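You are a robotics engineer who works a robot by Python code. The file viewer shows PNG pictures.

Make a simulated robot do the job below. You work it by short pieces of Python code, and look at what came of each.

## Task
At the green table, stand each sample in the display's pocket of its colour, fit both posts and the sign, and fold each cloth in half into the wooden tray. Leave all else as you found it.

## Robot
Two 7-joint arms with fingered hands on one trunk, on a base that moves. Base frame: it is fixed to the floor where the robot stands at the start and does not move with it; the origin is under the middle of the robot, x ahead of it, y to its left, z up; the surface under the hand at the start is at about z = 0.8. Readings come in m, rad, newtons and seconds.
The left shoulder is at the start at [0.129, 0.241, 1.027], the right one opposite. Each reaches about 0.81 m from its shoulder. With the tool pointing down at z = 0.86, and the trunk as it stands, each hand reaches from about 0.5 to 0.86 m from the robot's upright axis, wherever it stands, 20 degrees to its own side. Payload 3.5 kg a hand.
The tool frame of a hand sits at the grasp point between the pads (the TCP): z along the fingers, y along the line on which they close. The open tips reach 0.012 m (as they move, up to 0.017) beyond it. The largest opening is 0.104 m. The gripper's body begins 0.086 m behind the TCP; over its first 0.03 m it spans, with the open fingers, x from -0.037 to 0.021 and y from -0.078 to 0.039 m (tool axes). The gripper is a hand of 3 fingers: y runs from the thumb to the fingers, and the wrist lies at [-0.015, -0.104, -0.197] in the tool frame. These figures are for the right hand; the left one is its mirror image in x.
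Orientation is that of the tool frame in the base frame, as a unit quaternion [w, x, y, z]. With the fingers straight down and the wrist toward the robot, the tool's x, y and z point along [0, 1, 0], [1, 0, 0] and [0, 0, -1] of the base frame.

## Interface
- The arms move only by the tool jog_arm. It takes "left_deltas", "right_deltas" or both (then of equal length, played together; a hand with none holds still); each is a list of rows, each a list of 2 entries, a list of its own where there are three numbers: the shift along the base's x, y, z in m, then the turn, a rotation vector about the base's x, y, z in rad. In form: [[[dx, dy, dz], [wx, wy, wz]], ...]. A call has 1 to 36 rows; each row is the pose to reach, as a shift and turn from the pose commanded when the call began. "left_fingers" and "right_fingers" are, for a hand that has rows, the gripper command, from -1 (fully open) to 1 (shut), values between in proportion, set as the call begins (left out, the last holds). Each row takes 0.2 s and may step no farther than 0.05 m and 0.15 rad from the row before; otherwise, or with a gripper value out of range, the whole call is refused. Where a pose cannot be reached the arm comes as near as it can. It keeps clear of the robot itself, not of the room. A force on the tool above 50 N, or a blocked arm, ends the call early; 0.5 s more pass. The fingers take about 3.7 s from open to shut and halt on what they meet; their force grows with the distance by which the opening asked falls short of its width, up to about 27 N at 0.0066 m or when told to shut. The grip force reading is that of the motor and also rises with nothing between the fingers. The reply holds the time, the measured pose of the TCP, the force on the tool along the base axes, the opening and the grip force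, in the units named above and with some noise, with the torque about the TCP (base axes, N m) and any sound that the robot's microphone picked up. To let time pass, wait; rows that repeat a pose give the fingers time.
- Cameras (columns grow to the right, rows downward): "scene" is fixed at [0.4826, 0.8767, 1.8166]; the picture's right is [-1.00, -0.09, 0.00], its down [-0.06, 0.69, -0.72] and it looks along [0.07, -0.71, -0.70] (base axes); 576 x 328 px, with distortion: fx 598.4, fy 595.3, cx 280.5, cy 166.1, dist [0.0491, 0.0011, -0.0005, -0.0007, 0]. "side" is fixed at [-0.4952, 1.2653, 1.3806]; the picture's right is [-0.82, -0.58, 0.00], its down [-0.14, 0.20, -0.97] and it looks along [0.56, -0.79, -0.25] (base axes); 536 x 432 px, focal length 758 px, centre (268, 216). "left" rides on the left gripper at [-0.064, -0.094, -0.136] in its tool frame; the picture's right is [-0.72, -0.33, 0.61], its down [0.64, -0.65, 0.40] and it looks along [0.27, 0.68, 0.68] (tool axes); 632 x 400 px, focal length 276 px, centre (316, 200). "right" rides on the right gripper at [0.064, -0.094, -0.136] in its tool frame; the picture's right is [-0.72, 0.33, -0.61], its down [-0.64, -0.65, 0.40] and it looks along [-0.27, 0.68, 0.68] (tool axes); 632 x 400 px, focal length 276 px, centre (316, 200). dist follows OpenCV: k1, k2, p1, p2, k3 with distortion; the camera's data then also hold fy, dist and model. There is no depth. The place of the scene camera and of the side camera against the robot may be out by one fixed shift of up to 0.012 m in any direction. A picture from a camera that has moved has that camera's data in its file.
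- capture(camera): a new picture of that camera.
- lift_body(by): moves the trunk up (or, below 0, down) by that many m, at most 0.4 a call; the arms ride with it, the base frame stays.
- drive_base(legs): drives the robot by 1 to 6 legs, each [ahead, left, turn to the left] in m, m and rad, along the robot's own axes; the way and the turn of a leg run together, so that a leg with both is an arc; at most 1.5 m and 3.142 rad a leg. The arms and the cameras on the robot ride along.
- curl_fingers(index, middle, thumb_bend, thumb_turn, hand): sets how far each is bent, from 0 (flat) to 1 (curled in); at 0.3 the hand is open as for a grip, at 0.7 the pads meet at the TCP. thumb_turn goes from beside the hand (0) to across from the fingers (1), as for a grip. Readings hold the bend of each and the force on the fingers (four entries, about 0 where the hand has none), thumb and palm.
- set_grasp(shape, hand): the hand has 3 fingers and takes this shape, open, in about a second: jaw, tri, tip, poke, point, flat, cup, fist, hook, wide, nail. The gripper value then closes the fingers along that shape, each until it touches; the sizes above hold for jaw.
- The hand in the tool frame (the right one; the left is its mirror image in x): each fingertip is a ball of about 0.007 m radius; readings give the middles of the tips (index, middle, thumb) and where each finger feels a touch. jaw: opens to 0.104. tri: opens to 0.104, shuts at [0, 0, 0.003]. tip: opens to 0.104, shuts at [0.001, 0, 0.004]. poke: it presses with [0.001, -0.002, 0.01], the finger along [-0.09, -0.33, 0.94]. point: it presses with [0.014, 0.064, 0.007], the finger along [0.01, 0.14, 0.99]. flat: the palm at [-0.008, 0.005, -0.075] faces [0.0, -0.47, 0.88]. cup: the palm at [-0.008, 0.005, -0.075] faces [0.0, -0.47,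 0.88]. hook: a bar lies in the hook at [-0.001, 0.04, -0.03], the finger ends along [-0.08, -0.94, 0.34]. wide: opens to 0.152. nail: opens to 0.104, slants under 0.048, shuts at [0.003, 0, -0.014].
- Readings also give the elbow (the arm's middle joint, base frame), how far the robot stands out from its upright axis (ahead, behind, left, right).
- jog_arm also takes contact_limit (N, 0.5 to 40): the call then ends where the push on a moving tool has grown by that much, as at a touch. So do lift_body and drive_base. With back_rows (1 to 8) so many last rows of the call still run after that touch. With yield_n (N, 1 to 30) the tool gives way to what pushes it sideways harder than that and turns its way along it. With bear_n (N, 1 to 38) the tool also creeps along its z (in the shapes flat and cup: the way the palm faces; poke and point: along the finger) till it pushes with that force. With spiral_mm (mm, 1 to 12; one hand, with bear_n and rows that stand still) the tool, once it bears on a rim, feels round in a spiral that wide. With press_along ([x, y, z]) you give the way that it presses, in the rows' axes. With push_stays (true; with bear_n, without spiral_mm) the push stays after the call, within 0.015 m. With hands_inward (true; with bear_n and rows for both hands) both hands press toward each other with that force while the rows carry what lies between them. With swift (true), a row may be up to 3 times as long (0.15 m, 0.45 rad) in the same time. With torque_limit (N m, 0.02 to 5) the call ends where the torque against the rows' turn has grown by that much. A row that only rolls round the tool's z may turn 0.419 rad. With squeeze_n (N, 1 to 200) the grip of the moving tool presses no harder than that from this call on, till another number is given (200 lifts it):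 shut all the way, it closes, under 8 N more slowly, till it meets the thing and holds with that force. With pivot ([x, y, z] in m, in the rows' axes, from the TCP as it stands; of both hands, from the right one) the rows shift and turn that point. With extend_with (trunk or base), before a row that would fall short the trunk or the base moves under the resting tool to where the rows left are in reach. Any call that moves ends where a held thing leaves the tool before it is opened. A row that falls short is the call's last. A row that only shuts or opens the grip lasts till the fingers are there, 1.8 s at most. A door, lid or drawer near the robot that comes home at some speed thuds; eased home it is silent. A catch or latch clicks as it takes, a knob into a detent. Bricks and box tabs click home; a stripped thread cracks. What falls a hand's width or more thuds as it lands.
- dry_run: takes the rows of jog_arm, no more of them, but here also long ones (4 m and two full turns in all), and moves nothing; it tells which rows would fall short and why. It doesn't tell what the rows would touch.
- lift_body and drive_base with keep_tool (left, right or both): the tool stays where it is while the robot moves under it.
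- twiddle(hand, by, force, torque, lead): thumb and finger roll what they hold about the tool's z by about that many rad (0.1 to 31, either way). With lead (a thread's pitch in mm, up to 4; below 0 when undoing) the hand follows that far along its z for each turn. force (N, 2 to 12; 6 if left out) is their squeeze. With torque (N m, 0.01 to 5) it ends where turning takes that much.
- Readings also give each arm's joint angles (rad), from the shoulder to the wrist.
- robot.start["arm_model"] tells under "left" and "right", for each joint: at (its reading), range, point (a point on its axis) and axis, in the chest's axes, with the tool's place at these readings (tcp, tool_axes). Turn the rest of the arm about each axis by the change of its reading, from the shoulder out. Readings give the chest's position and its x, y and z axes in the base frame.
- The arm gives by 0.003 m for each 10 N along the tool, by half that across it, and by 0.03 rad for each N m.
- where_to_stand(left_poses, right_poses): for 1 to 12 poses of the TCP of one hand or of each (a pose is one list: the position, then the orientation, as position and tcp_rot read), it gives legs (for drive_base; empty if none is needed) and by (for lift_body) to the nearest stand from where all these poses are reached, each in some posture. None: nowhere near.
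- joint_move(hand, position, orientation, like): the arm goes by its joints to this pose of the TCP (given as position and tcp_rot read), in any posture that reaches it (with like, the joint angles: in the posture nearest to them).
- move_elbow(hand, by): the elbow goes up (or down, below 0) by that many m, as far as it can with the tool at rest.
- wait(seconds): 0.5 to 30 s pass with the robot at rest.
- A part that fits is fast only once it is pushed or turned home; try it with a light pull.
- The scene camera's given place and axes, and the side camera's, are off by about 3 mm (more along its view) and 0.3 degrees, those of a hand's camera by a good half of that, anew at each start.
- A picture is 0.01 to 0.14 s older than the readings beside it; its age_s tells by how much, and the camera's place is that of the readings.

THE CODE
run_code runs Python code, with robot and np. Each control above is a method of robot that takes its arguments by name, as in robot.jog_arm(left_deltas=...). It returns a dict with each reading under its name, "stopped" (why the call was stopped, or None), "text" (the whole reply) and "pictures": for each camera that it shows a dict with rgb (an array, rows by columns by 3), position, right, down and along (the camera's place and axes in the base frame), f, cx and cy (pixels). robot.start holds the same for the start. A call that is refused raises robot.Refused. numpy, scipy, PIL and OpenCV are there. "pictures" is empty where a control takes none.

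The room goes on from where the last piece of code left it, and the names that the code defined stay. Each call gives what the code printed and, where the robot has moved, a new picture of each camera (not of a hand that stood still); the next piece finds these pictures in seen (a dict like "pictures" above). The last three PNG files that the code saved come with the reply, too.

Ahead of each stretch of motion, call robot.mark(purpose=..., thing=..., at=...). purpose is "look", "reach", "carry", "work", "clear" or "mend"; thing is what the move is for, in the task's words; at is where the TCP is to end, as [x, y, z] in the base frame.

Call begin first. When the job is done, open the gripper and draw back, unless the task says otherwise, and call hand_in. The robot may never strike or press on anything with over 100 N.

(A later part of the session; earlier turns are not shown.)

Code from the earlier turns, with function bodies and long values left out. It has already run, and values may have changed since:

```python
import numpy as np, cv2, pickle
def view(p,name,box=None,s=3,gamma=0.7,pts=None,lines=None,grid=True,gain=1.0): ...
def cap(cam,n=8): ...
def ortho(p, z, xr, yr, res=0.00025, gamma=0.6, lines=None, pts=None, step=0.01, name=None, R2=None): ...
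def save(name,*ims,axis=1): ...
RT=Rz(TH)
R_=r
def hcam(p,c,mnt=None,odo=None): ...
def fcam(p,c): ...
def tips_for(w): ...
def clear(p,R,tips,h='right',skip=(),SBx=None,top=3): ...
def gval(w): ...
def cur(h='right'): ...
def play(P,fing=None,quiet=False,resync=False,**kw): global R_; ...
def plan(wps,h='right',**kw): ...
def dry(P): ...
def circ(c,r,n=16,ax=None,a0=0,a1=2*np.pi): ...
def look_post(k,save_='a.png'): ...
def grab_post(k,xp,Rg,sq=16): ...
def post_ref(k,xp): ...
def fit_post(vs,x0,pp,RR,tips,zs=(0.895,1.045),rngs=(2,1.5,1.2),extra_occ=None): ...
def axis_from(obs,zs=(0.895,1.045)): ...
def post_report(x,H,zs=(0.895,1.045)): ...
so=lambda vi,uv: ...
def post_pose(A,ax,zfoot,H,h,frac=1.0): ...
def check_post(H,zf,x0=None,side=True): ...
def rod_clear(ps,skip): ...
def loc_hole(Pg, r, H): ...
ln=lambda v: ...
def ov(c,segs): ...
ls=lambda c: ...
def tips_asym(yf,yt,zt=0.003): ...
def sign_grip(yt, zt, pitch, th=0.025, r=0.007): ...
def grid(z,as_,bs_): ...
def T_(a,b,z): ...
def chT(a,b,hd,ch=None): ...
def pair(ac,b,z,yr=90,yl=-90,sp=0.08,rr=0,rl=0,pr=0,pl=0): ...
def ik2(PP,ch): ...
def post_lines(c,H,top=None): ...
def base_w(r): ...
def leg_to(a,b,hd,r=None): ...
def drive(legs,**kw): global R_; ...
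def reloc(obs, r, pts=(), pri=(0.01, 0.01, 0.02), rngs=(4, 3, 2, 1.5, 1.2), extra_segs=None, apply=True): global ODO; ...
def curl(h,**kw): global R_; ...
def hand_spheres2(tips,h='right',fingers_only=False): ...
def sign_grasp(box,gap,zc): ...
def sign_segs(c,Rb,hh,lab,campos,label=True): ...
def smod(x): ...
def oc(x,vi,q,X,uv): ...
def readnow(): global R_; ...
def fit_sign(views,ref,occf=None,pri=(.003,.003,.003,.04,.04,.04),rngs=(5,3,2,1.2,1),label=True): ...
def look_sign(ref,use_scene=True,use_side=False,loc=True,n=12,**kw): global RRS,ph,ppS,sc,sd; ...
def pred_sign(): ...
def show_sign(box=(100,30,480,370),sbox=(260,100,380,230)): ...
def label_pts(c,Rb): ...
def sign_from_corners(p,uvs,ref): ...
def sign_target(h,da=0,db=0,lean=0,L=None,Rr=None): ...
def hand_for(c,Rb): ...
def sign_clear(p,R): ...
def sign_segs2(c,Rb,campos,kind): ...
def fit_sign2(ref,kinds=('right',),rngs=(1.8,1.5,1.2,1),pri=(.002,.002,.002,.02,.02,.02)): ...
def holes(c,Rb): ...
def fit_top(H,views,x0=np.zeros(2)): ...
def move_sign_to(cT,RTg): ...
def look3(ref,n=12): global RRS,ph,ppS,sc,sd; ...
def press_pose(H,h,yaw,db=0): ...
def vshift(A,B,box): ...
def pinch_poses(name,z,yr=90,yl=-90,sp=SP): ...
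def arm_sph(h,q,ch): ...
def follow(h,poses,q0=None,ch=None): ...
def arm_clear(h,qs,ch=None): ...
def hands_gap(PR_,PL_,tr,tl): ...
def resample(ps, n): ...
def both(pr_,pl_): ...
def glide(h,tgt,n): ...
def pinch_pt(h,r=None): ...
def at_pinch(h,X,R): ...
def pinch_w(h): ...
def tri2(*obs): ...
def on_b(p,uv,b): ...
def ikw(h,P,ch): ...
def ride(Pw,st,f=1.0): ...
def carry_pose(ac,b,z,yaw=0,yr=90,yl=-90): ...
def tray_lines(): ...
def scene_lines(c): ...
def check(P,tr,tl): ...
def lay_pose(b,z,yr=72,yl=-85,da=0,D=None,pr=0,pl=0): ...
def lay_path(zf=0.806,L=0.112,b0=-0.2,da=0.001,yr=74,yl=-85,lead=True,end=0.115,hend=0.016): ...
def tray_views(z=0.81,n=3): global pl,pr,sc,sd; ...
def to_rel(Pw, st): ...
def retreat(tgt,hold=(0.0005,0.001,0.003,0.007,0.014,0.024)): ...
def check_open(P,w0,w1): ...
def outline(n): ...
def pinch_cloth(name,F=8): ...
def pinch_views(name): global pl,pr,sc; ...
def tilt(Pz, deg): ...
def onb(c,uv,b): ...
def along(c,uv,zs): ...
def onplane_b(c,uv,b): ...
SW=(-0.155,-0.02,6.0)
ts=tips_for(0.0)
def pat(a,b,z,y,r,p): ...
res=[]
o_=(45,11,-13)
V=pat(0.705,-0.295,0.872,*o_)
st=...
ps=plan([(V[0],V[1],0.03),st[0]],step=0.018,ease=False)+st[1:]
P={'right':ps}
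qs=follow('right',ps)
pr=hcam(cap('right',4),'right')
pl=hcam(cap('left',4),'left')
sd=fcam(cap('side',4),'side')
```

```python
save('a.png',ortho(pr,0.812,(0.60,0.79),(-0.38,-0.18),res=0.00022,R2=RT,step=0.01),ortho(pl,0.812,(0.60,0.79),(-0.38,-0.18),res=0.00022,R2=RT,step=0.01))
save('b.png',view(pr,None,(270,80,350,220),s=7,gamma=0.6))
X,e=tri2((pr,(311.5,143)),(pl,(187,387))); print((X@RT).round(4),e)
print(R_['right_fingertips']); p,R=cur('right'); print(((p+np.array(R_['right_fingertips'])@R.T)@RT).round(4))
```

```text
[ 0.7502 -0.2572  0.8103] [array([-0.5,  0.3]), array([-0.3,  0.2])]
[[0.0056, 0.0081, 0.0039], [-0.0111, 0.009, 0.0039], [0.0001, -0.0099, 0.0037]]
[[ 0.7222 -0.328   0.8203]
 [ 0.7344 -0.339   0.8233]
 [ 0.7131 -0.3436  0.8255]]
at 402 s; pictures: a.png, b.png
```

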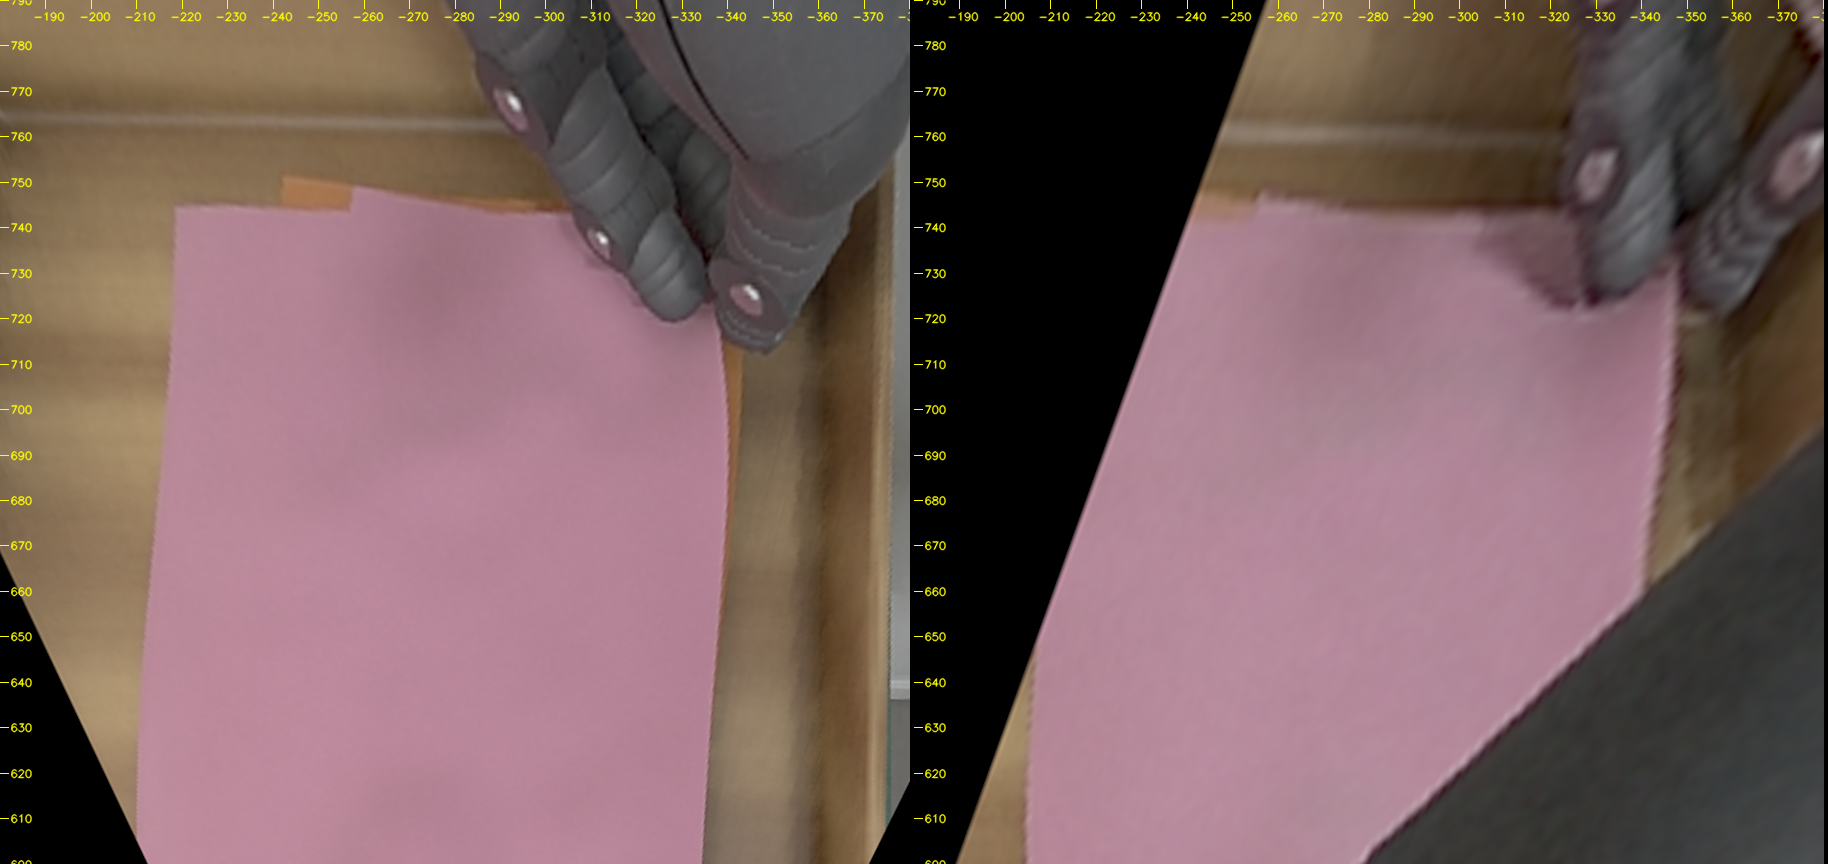

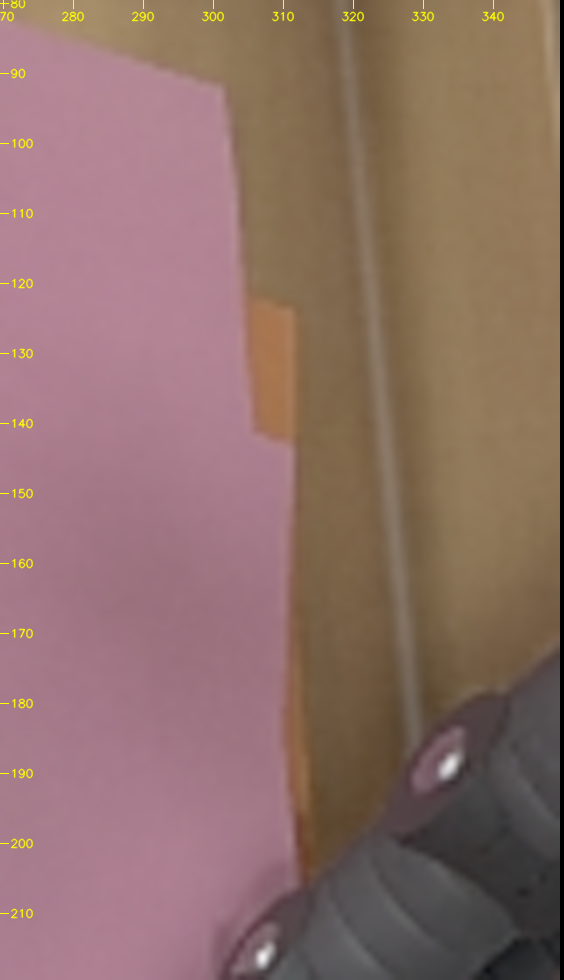

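```python
o_=(45,11,-13)
ps=[pat(0.727,b,z,*o_) for b,z in[(-0.333,0.826),(-0.326,0.834),(-0.312,0.838),(-0.297,0.834),(-0.289,0.827),(-0.287,0.8225)]]
print([clear(p,R,tips_for(0.004),'right',skip=('table',),top=1)[0] for p,R in ps])
robot.mark(purpose='work',thing='pink cloth',at=[float(x) for x in pat(0.727,-0.309,0.82,*o_)[0]])
play({'right':ps})
play({'right':[cur('right')]*4},bear_n=2,press_along=[0,0,-1])
p,R=cur('right'); print(((p+np.array(R_['right_fingertips'])@R.T)@RT).round(4))
def farview():
    global pr,pl,sd
    pr=hcam(cap('right',3),'right'); pl=hcam(cap('left',3),'left'); sd=fcam(cap('side',3),'side')
    save('a.png',ortho(pr,0.812,(0.58,0.79),(-0.38,-0.18),res=0.00025,R2=RT,step=0.01),ortho(pl,0.812,(0.58,0.79),(-0.38,-0.18),res=0.00025,R2=RT,step=0.01))
    save('b.png',view(sd,None,(240,195,370,270),s=7,gamma=0.55))
farview()
```

```text
[(8.1, 'trayR', 'thumb2'), (11.7, 'wall', 'middle0'), (11.7, 'wall', 'middle0'), (11.7, 'wall', 'middle0'), (11.7, 'wall', 'middle0'), (11.7, 'wall', 'middle0')]
right err mm [ 0.6 -0.2 -0.2] deg [ 0.18  0.1  -0.03]
t 403.6 stopped None
right p [0.6619, -0.4175, 0.8277] F [0.8, -0.7, -0.9] M [0.08, 0.09, 0.04] w 0.0036 gf 0.0 bend [0.69, 0.69, 0.68, 1.0] ff [0.0, 0.0, 0.1, 0.0, 0.0, 0.1]
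right joints allow a turn about the tool's z of: [1.745, -0.698]
right err mm [ 0.5 -0.1 -4.7] deg [ 0.18  0.1  -0.03]
t 404.7 stopped None
right p [0.6618, -0.4174, 0.8232] F [1.1, 0.0, -0.5] M [0.01, 0.11, 0.04] w 0.0036 gf 0.1 bend [0.69, 0.69, 0.68, 1.0] ff [0.0, 0.0, 0.0, 0.0, 0.0, 0.0]
right joints allow a turn about the tool's z of: [1.745, -0.698]
[[ 0.7226 -0.2805  0.8166]
 [ 0.7349 -0.2915  0.8196]
 [ 0.7135 -0.2961  0.8218]]
at 405 s; pictures: scene, right, side, a.png, b.png
```

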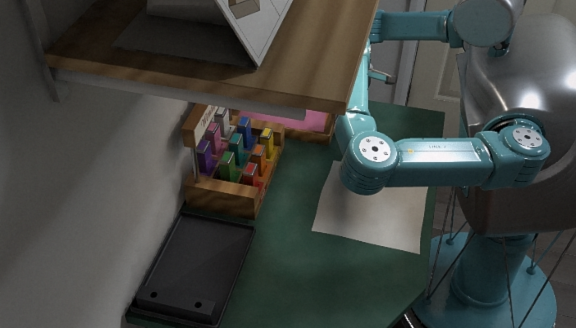

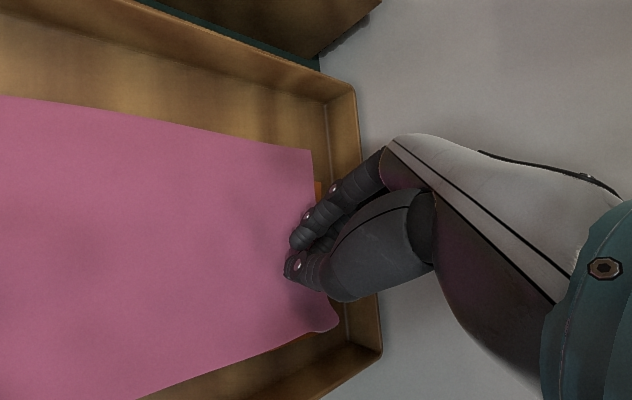

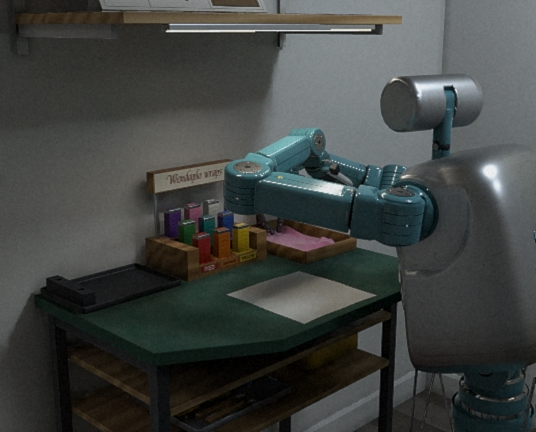

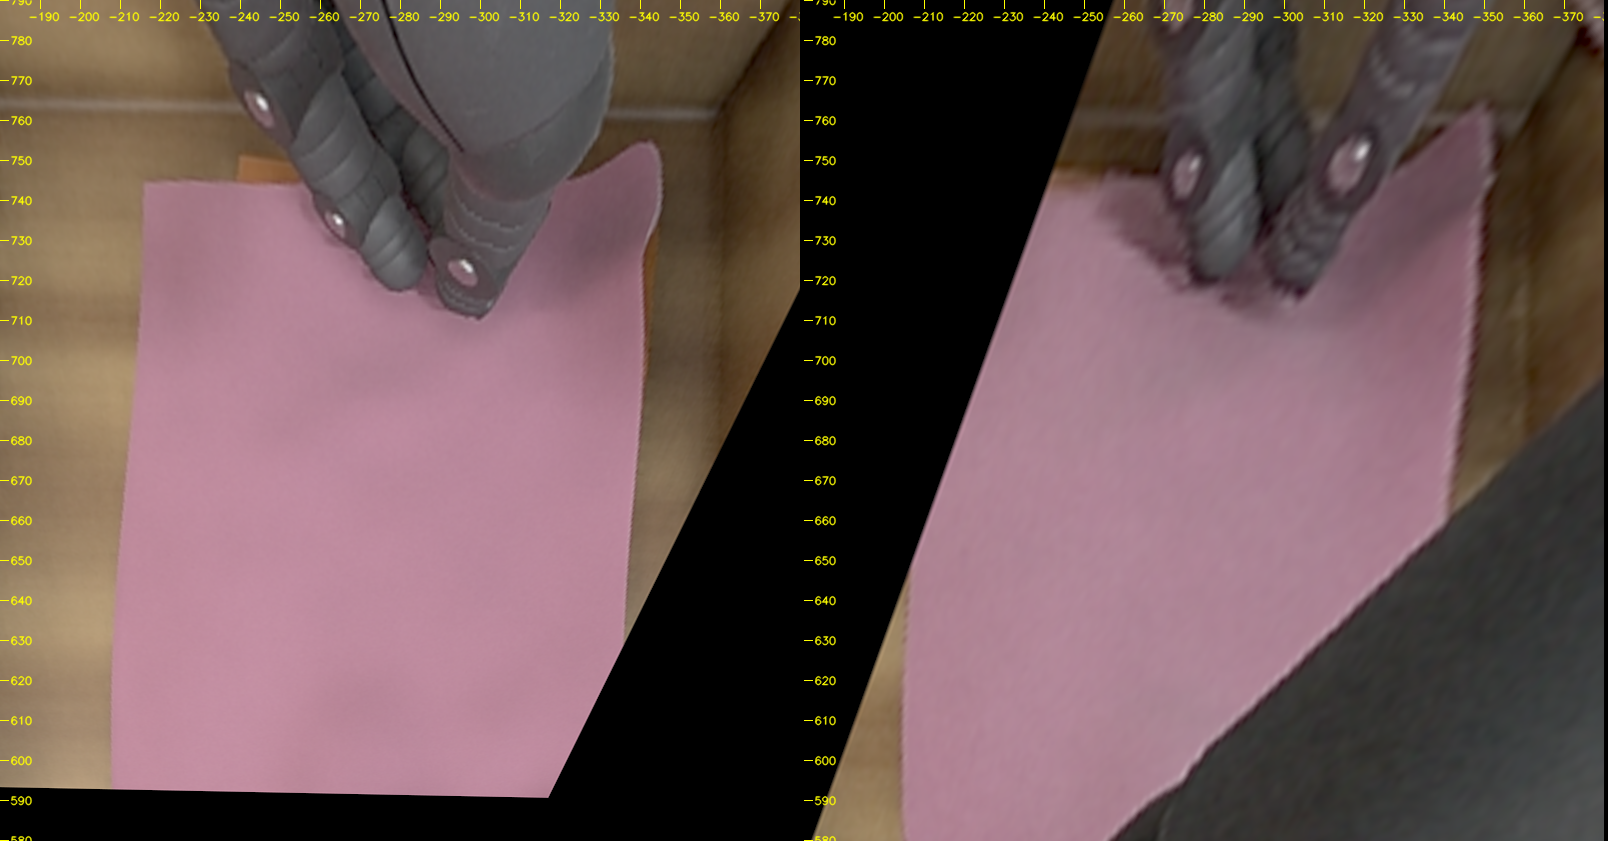

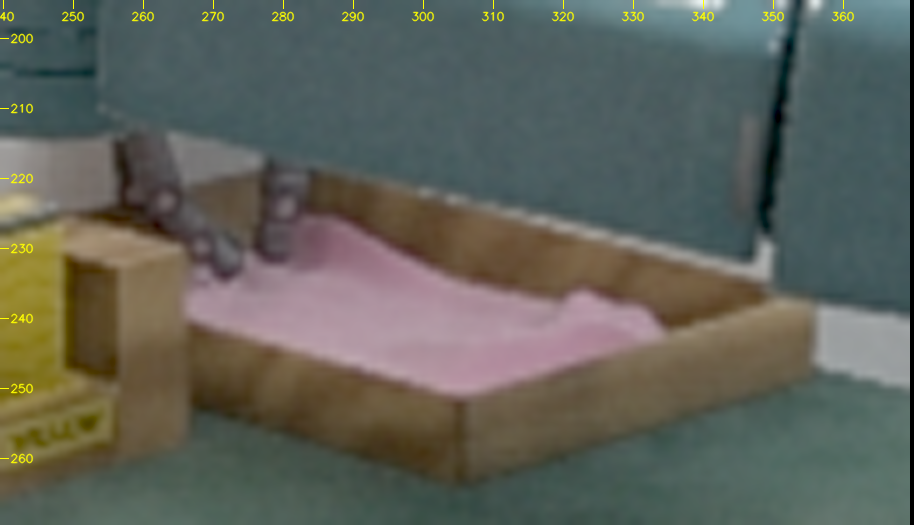

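```python
p,R=cur('right')
play({'right':[(p+T_(0,-d,0),R) for d in (0.002,0.005,0.009,0.013,0.017,0.020)]},resync=True)
p,R=cur('right'); print(((p+np.array(R_['right_fingertips'])@R.T)@RT).round(4))
farview()
```

```text
right err mm [ 0.1  0.4 -0.2] deg [ 0.  0. -0.]
t 406.2 stopped None
right p [0.6585, -0.4367, 0.823] F [-0.2, 0.6, -0.7] M [-0.1, -0.05, -0.02] w 0.0036 gf 0.2 bend [0.69, 0.69, 0.68, 1.0] ff [0.0, 0.1, 0.0, 0.0, 0.0, 0.0]
right joints allow a turn about the tool's z of: [1.745, -0.698]
[[ 0.7227 -0.3001  0.8164]
 [ 0.735  -0.3111  0.8194]
 [ 0.7136 -0.3157  0.8216]]
at 406 s; pictures: scene, right, side, a.png, b.png
```

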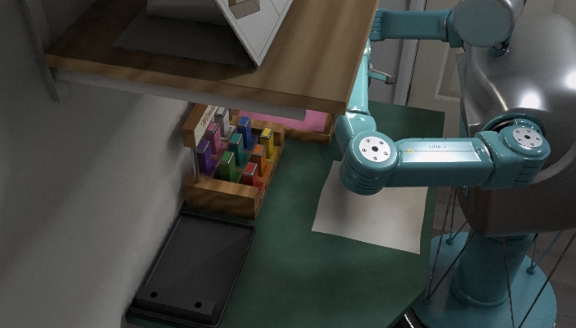

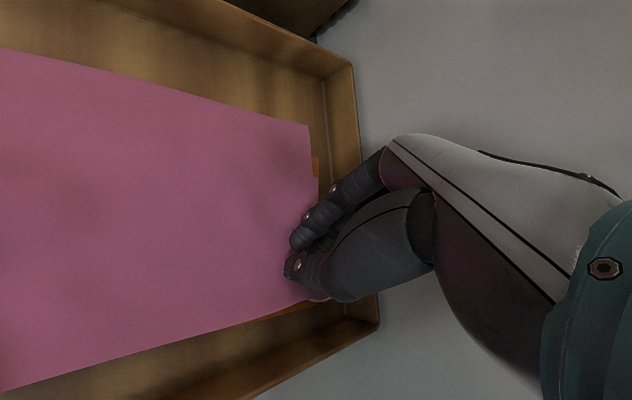

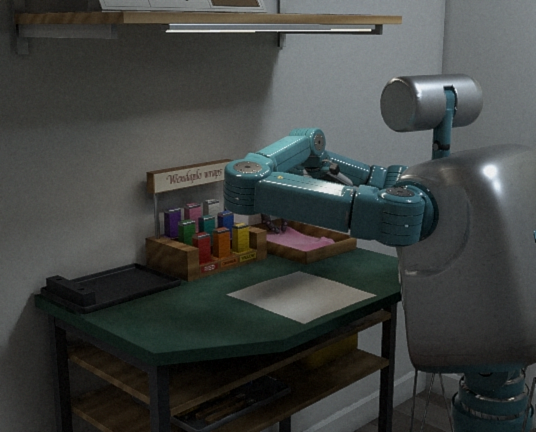

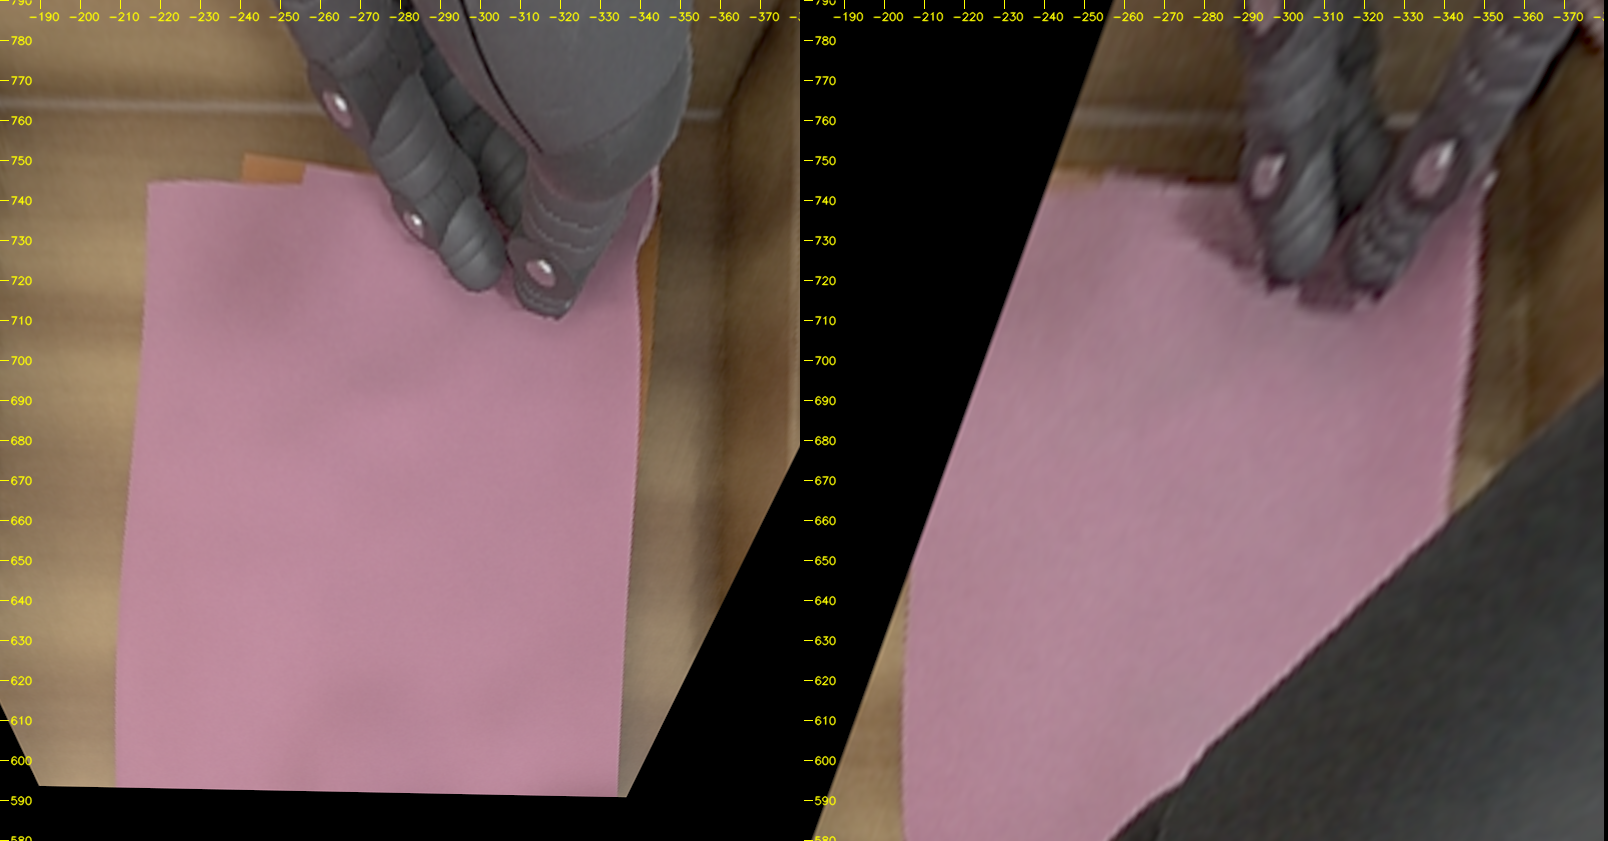

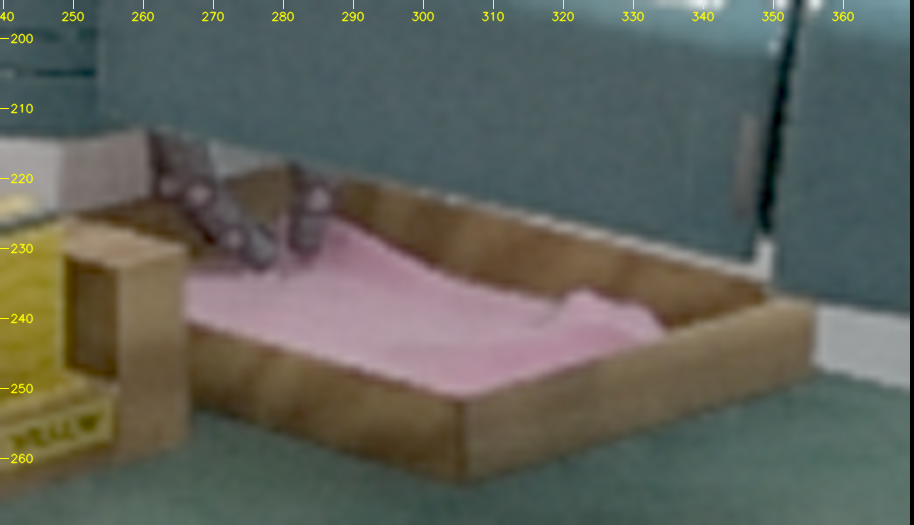

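```python
play({'right':[cur('right')]*5},bear_n=3,press_along=[0,0,-1])
p,R=cur('right'); print(((p+np.array(R_['right_fingertips'])@R.T)@RT).round(4))
play({'right':[(p+T_(0,-d,0),R) for d in (0.001,0.003,0.005,0.007)]},bear_n=3,press_along=[0,0,-1])
p,R=cur('right'); print(((p+np.array(R_['right_fingertips'])@R.T)@RT).round(4))
farview()
```

```text
right err mm [ 0.4  0.2 -3.3] deg [ 0.05 -0.15  0.02]
t 407.5 stopped None
right p [0.6589, -0.4365, 0.8197] F [2.1, 0.8, 4.0] M [-0.07, 0.16, -0.02] w 0.0039 gf 0.0 bend [0.7, 0.69, 0.68, 1.0] ff [0.0, 0.0, 0.0, 0.0, 0.0, 0.0]
right joints allow a turn about the tool's z of: [1.745, -0.698]
[[ 0.7222 -0.2998  0.814 ]
 [ 0.7353 -0.3108  0.8161]
 [ 0.714  -0.3155  0.8183]]
right err mm [-0.7  0.2  0.6] deg [0. 0. 0.]
t 408.8 stopped None
right p [0.657, -0.4432, 0.8203] F [0.0, 1.4, 2.5] M [-0.06, 0.02, -0.02] w 0.0045 gf 0.1 bend [0.69, 0.69, 0.68, 1.0] ff [0.1, 0.0, 0.0, 0.0, 0.0, 0.0]
right joints allow a turn about the tool's z of: [1.92, -0.698]
[[ 0.7227 -0.3061  0.8135]
 [ 0.7346 -0.3178  0.8167]
 [ 0.7132 -0.3224  0.8189]]
at 409 s; pictures: scene, right, side, a.png, b.png
```

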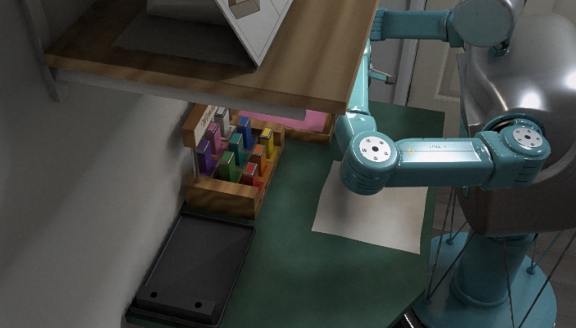

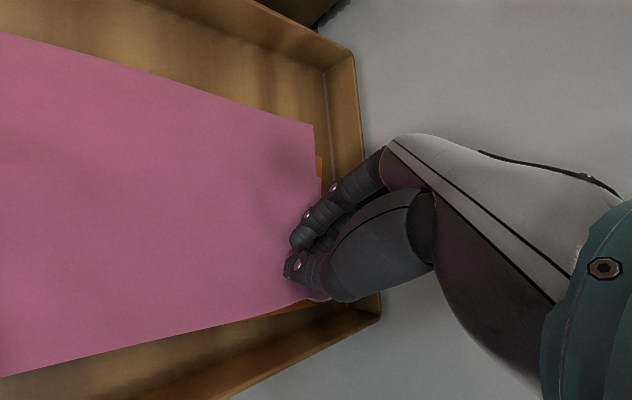

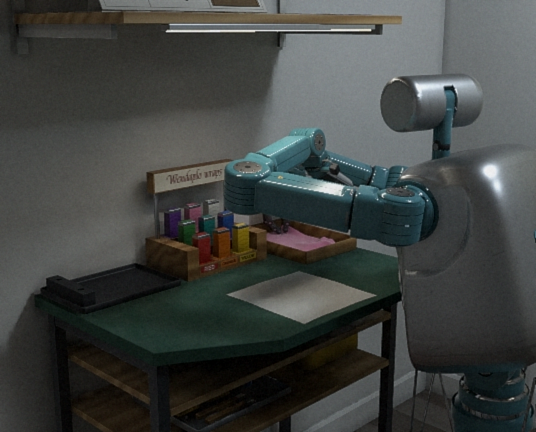

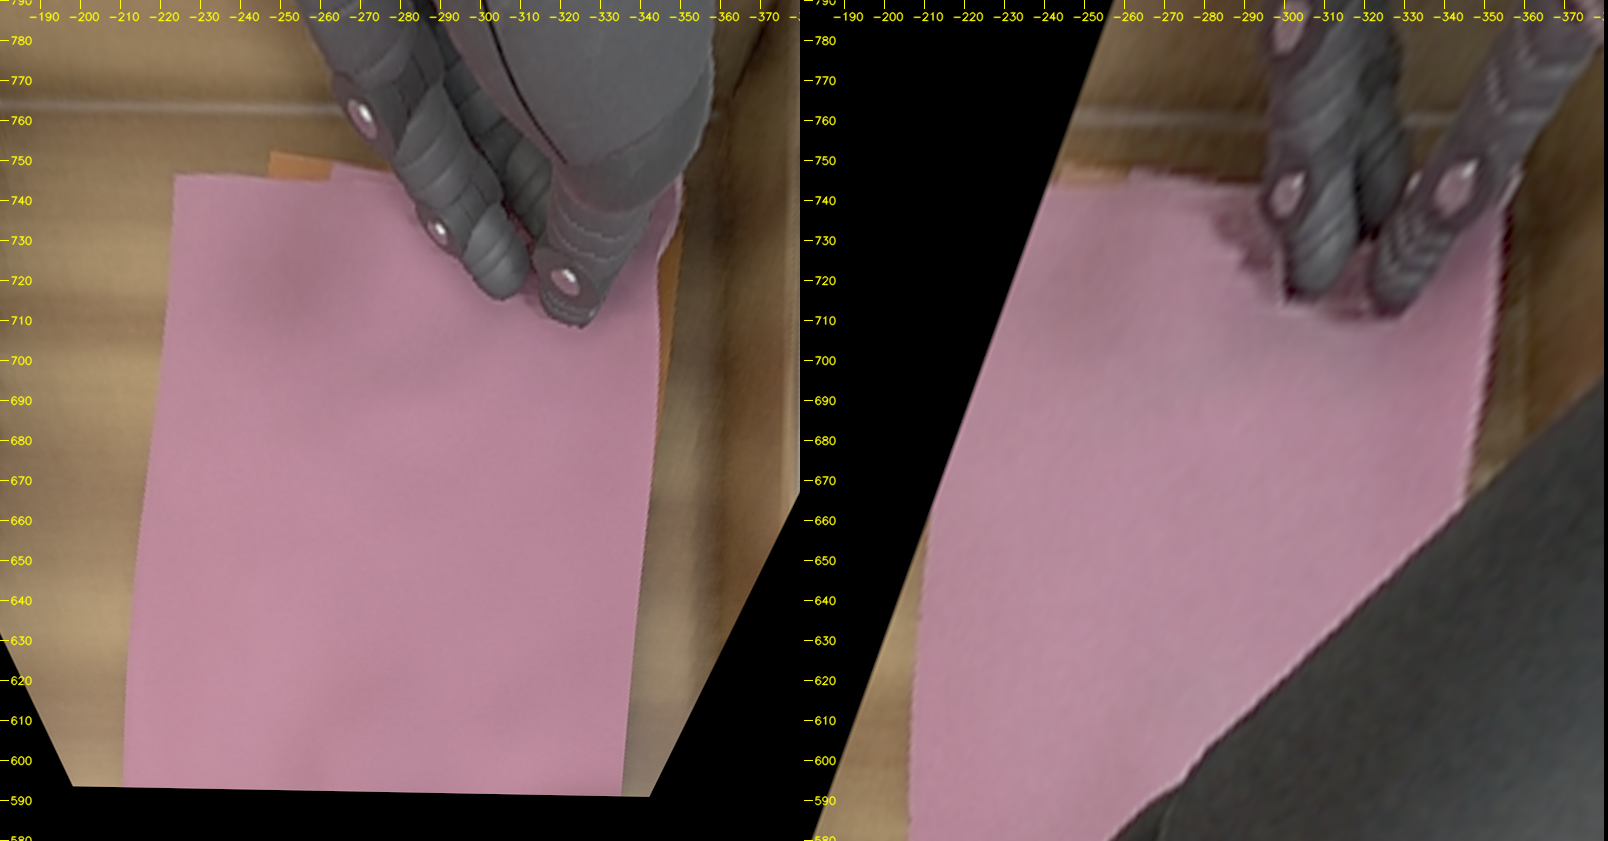

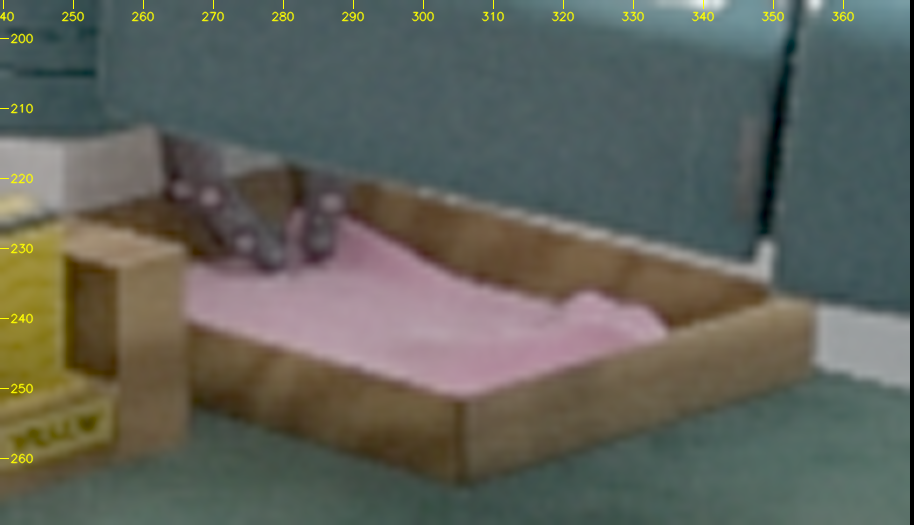

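```python
p,R=cur('right')
robot.mark(purpose='mend',thing='pink cloth',at=[float(x) for x in p+T_(0,0.024,0)])
play({'right':[(p+T_(0,d,0),R) for d in (0.001,0.004,0.008,0.013,0.018,0.022,0.024)]},bear_n=3,press_along=[0,0,-1])
p,R=cur('right'); print(((p+np.array(R_['right_fingertips'])@R.T)@RT).round(4))
farview()
save('c.png',view(pr,None,(250,230,400,380),s=6,gamma=0.6))
```

```text
right err mm [-0.3 -1.8 -0.4] deg [-0.06  0.15 -0.07]
t 410.6 stopped None
right p [0.6608, -0.4214, 0.8199] F [-0.2, -1.0, 2.6] M [0.03, 0.04, 0.03] w 0.0036 gf 0.2 bend [0.7, 0.69, 0.68, 1.0] ff [0.0, 0.0, 0.0, 0.0, 0.1, 0.0]
right joints allow a turn about the tool's z of: [1.745, -0.698]
[[ 0.722  -0.284   0.8133]
 [ 0.7346 -0.2957  0.8163]
 [ 0.7132 -0.3002  0.8185]]
at 411 s; pictures: scene, right, side, a.png, b.png, c.png
```

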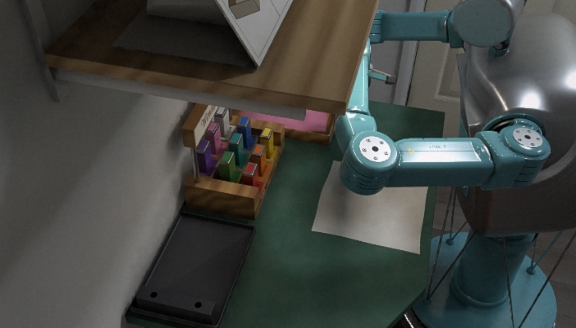

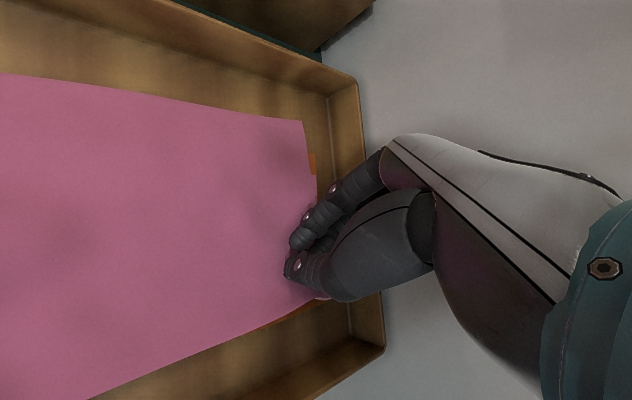

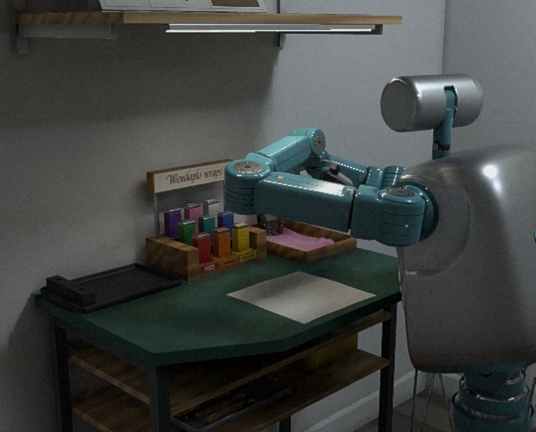

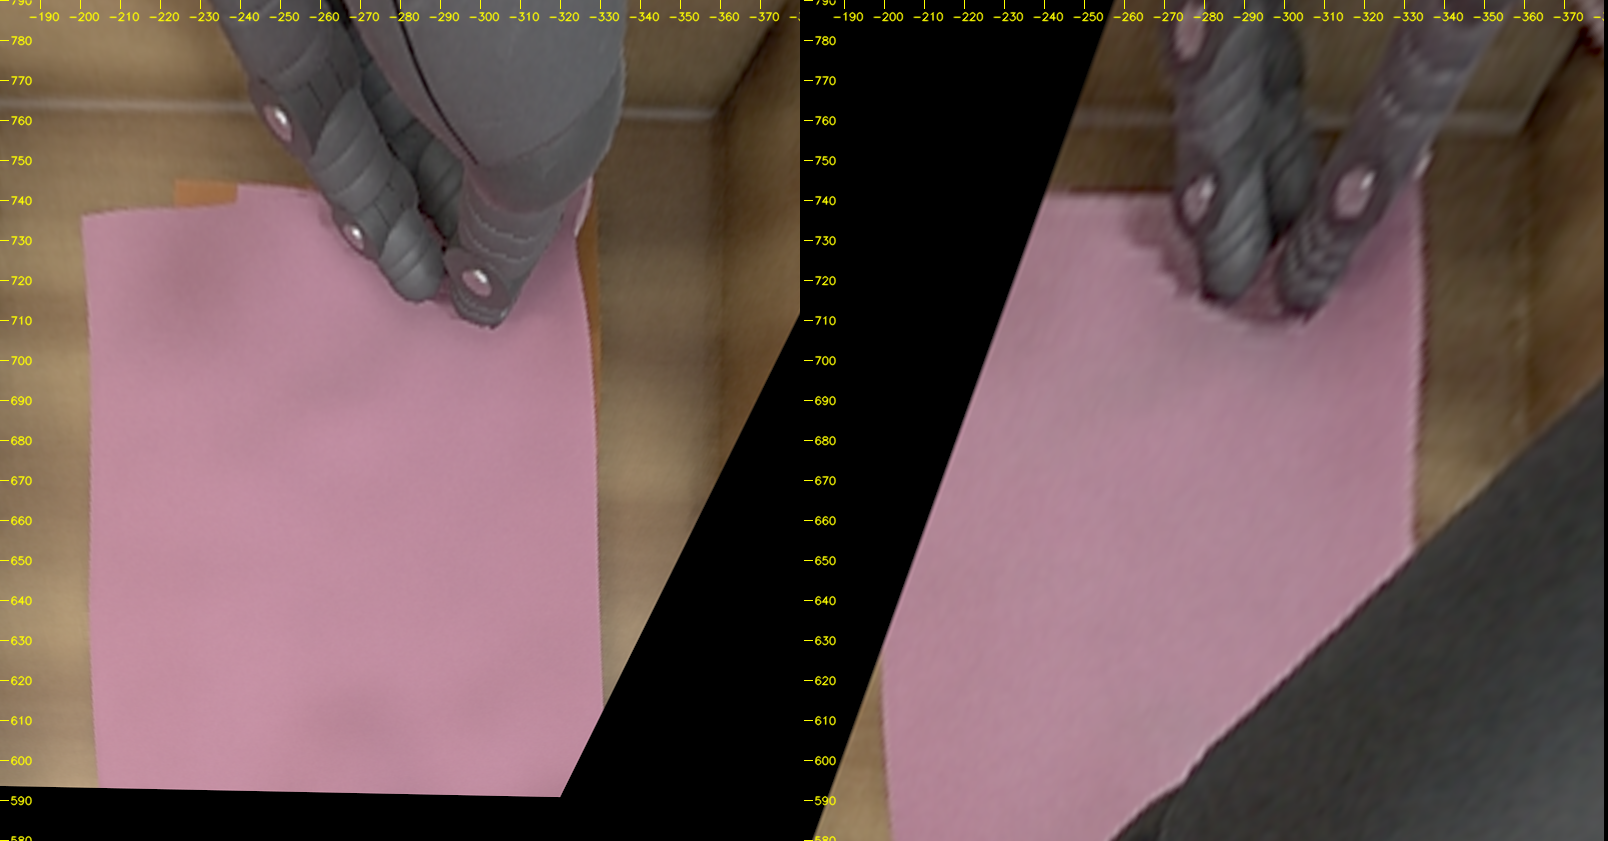

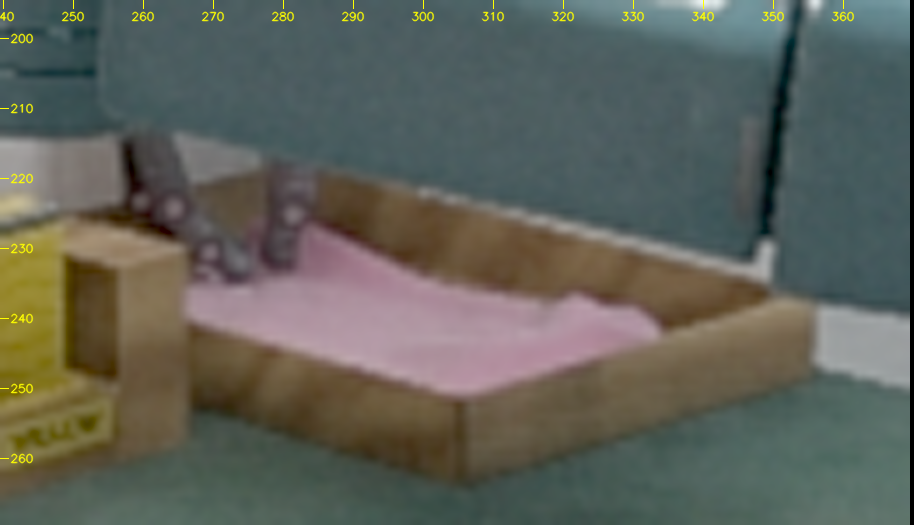

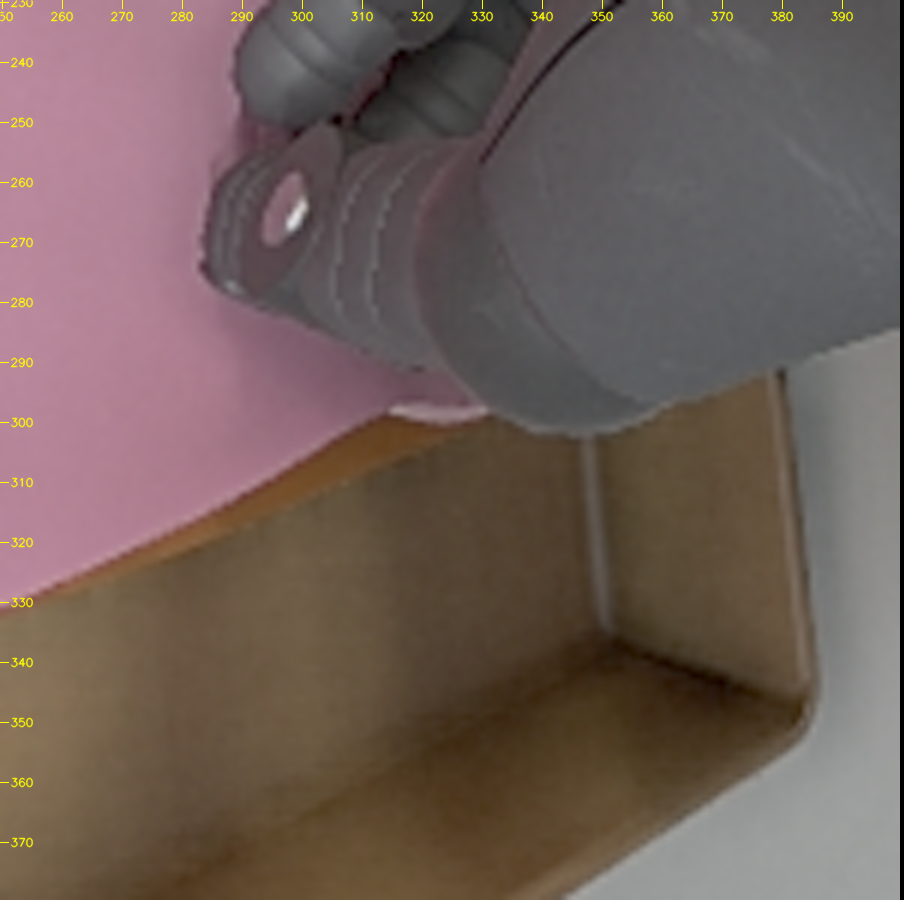

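```python
p,R=cur('right')
way=[(0,0.002),(0.001,0.005),(0.005,0.0062),(0.011,0.0062),(0.018,0.006),(0.025,0.0055),(0.032,0.005),(0.038,0.0043),(0.042,0.0037),(0.0435,0.0035)]
ps=[(p+T_(0,-d,z),R) for d,z in way]
print([clear(q,R,tips_for(0.004),'right',skip=('table',),top=1)[0] for q,R in ps][-3:])
robot.mark(purpose='mend',thing='pink cloth',at=[float(x) for x in ps[-1][0]])
play({'right':ps},resync=True)
p,R=cur('right'); print(((p+np.array(R_['right_fingertips'])@R.T)@RT).round(4))
farview()
```

```text
[(9.9, 'trayR', 'thumb1'), (5.9, 'trayR', 'thumb1'), (4.4, 'trayR', 'thumb1')]
right err mm [ 0.5  1.3 -1.5] deg [0.02 0.   0.05]
t 412.9 stopped None
right p [0.6538, -0.4629, 0.8219] F [0.5, 0.5, -0.5] M [-0.06, 0.08, -0.01] w 0.0039 gf 0.1 bend [0.69, 0.69, 0.68, 1.0] ff [0.0, 0.0, 0.0, 0.1, 0.0, 0.0]
right joints allow a turn about the tool's z of: [1.92, -0.698]
[[ 0.7235 -0.3257  0.8155]
 [ 0.7348 -0.3377  0.8183]
 [ 0.7135 -0.3423  0.8205]]
at 413 s; pictures: scene, right, side, a.png, b.png
```

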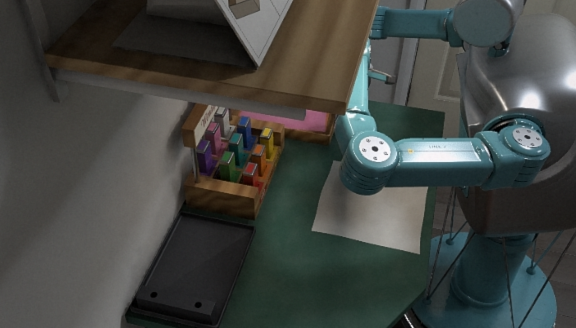

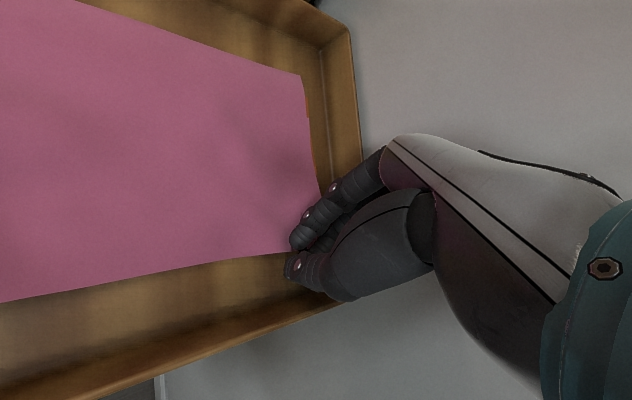

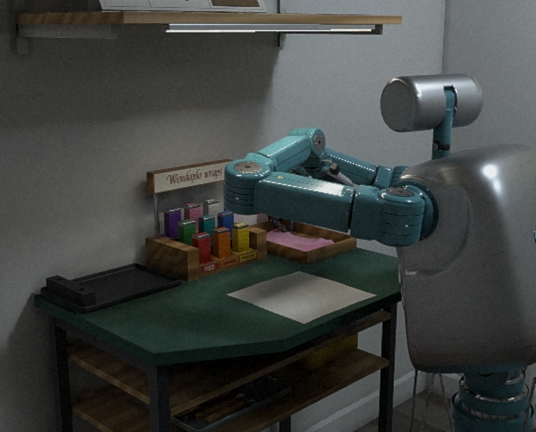

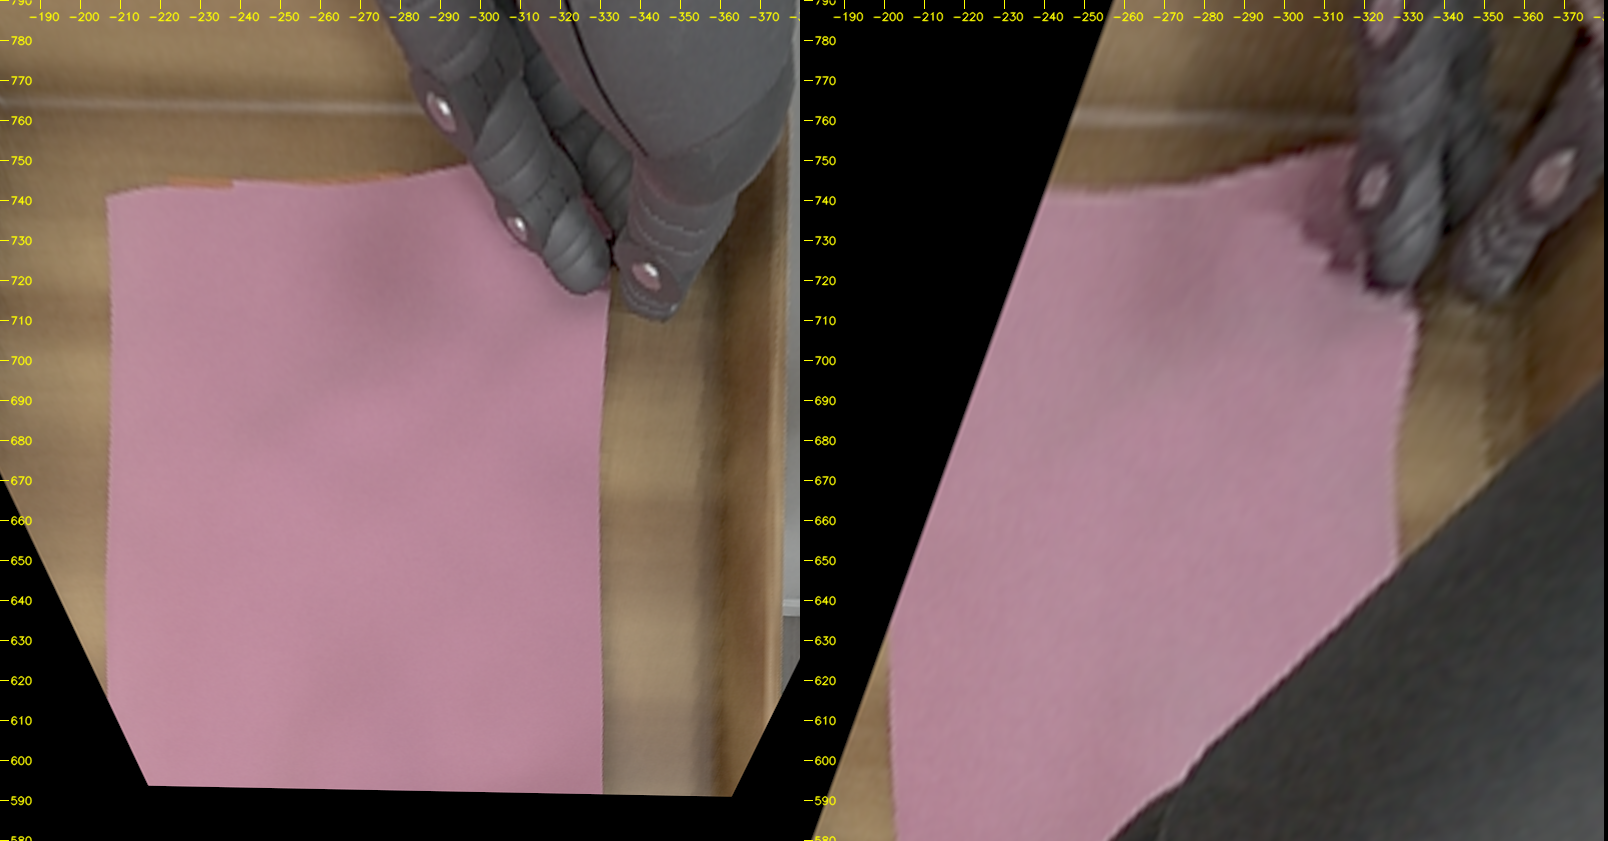

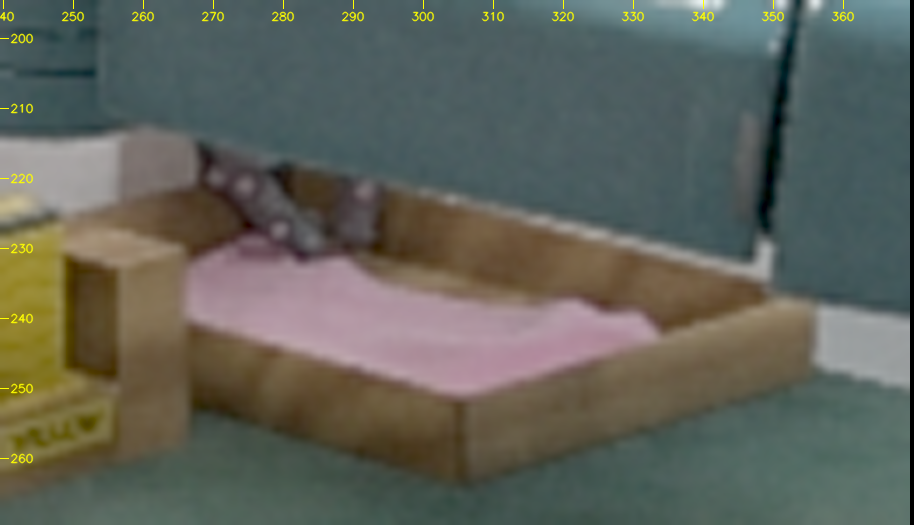

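```python
HV_=pinch_poses('white',0.92)
tgt={'right':to_rel((HV_['right'][0]+T_(0,-0.013,0),HV_['right'][1]),SW)}
P=retreat(tgt,hold=(0.003,0.010,0.02))
check_open(P,{'right':0.004},0.052)
robot.mark(purpose='clear',thing='pink cloth',at=[float(x) for x in tgt['right'][0]])
play(P,{'right':gval(0.052)})
tray_views()
```

```text
right (3.6, 'trayR', 'thumb2') 1
every row is in reach
right err mm [-0.4  0.   0.1] deg [-0.04 -0.46 -0.05]
t 415.9 stopped None
right p [0.5574, -0.3226, 0.9201] F [0.8, -0.5, -0.7] M [0.12, 0.09, 0.03] w 0.0504 gf 0.1 bend [0.5, 0.5, 0.51, 1.0] ff [0.0, 0.1, 0.0, 0.0, 0.0, 0.0]
right joints allow a turn about the tool's z of: [2.094, -1.047]
at 416 s; pictures: scene, right, side, a.png, b.png
```

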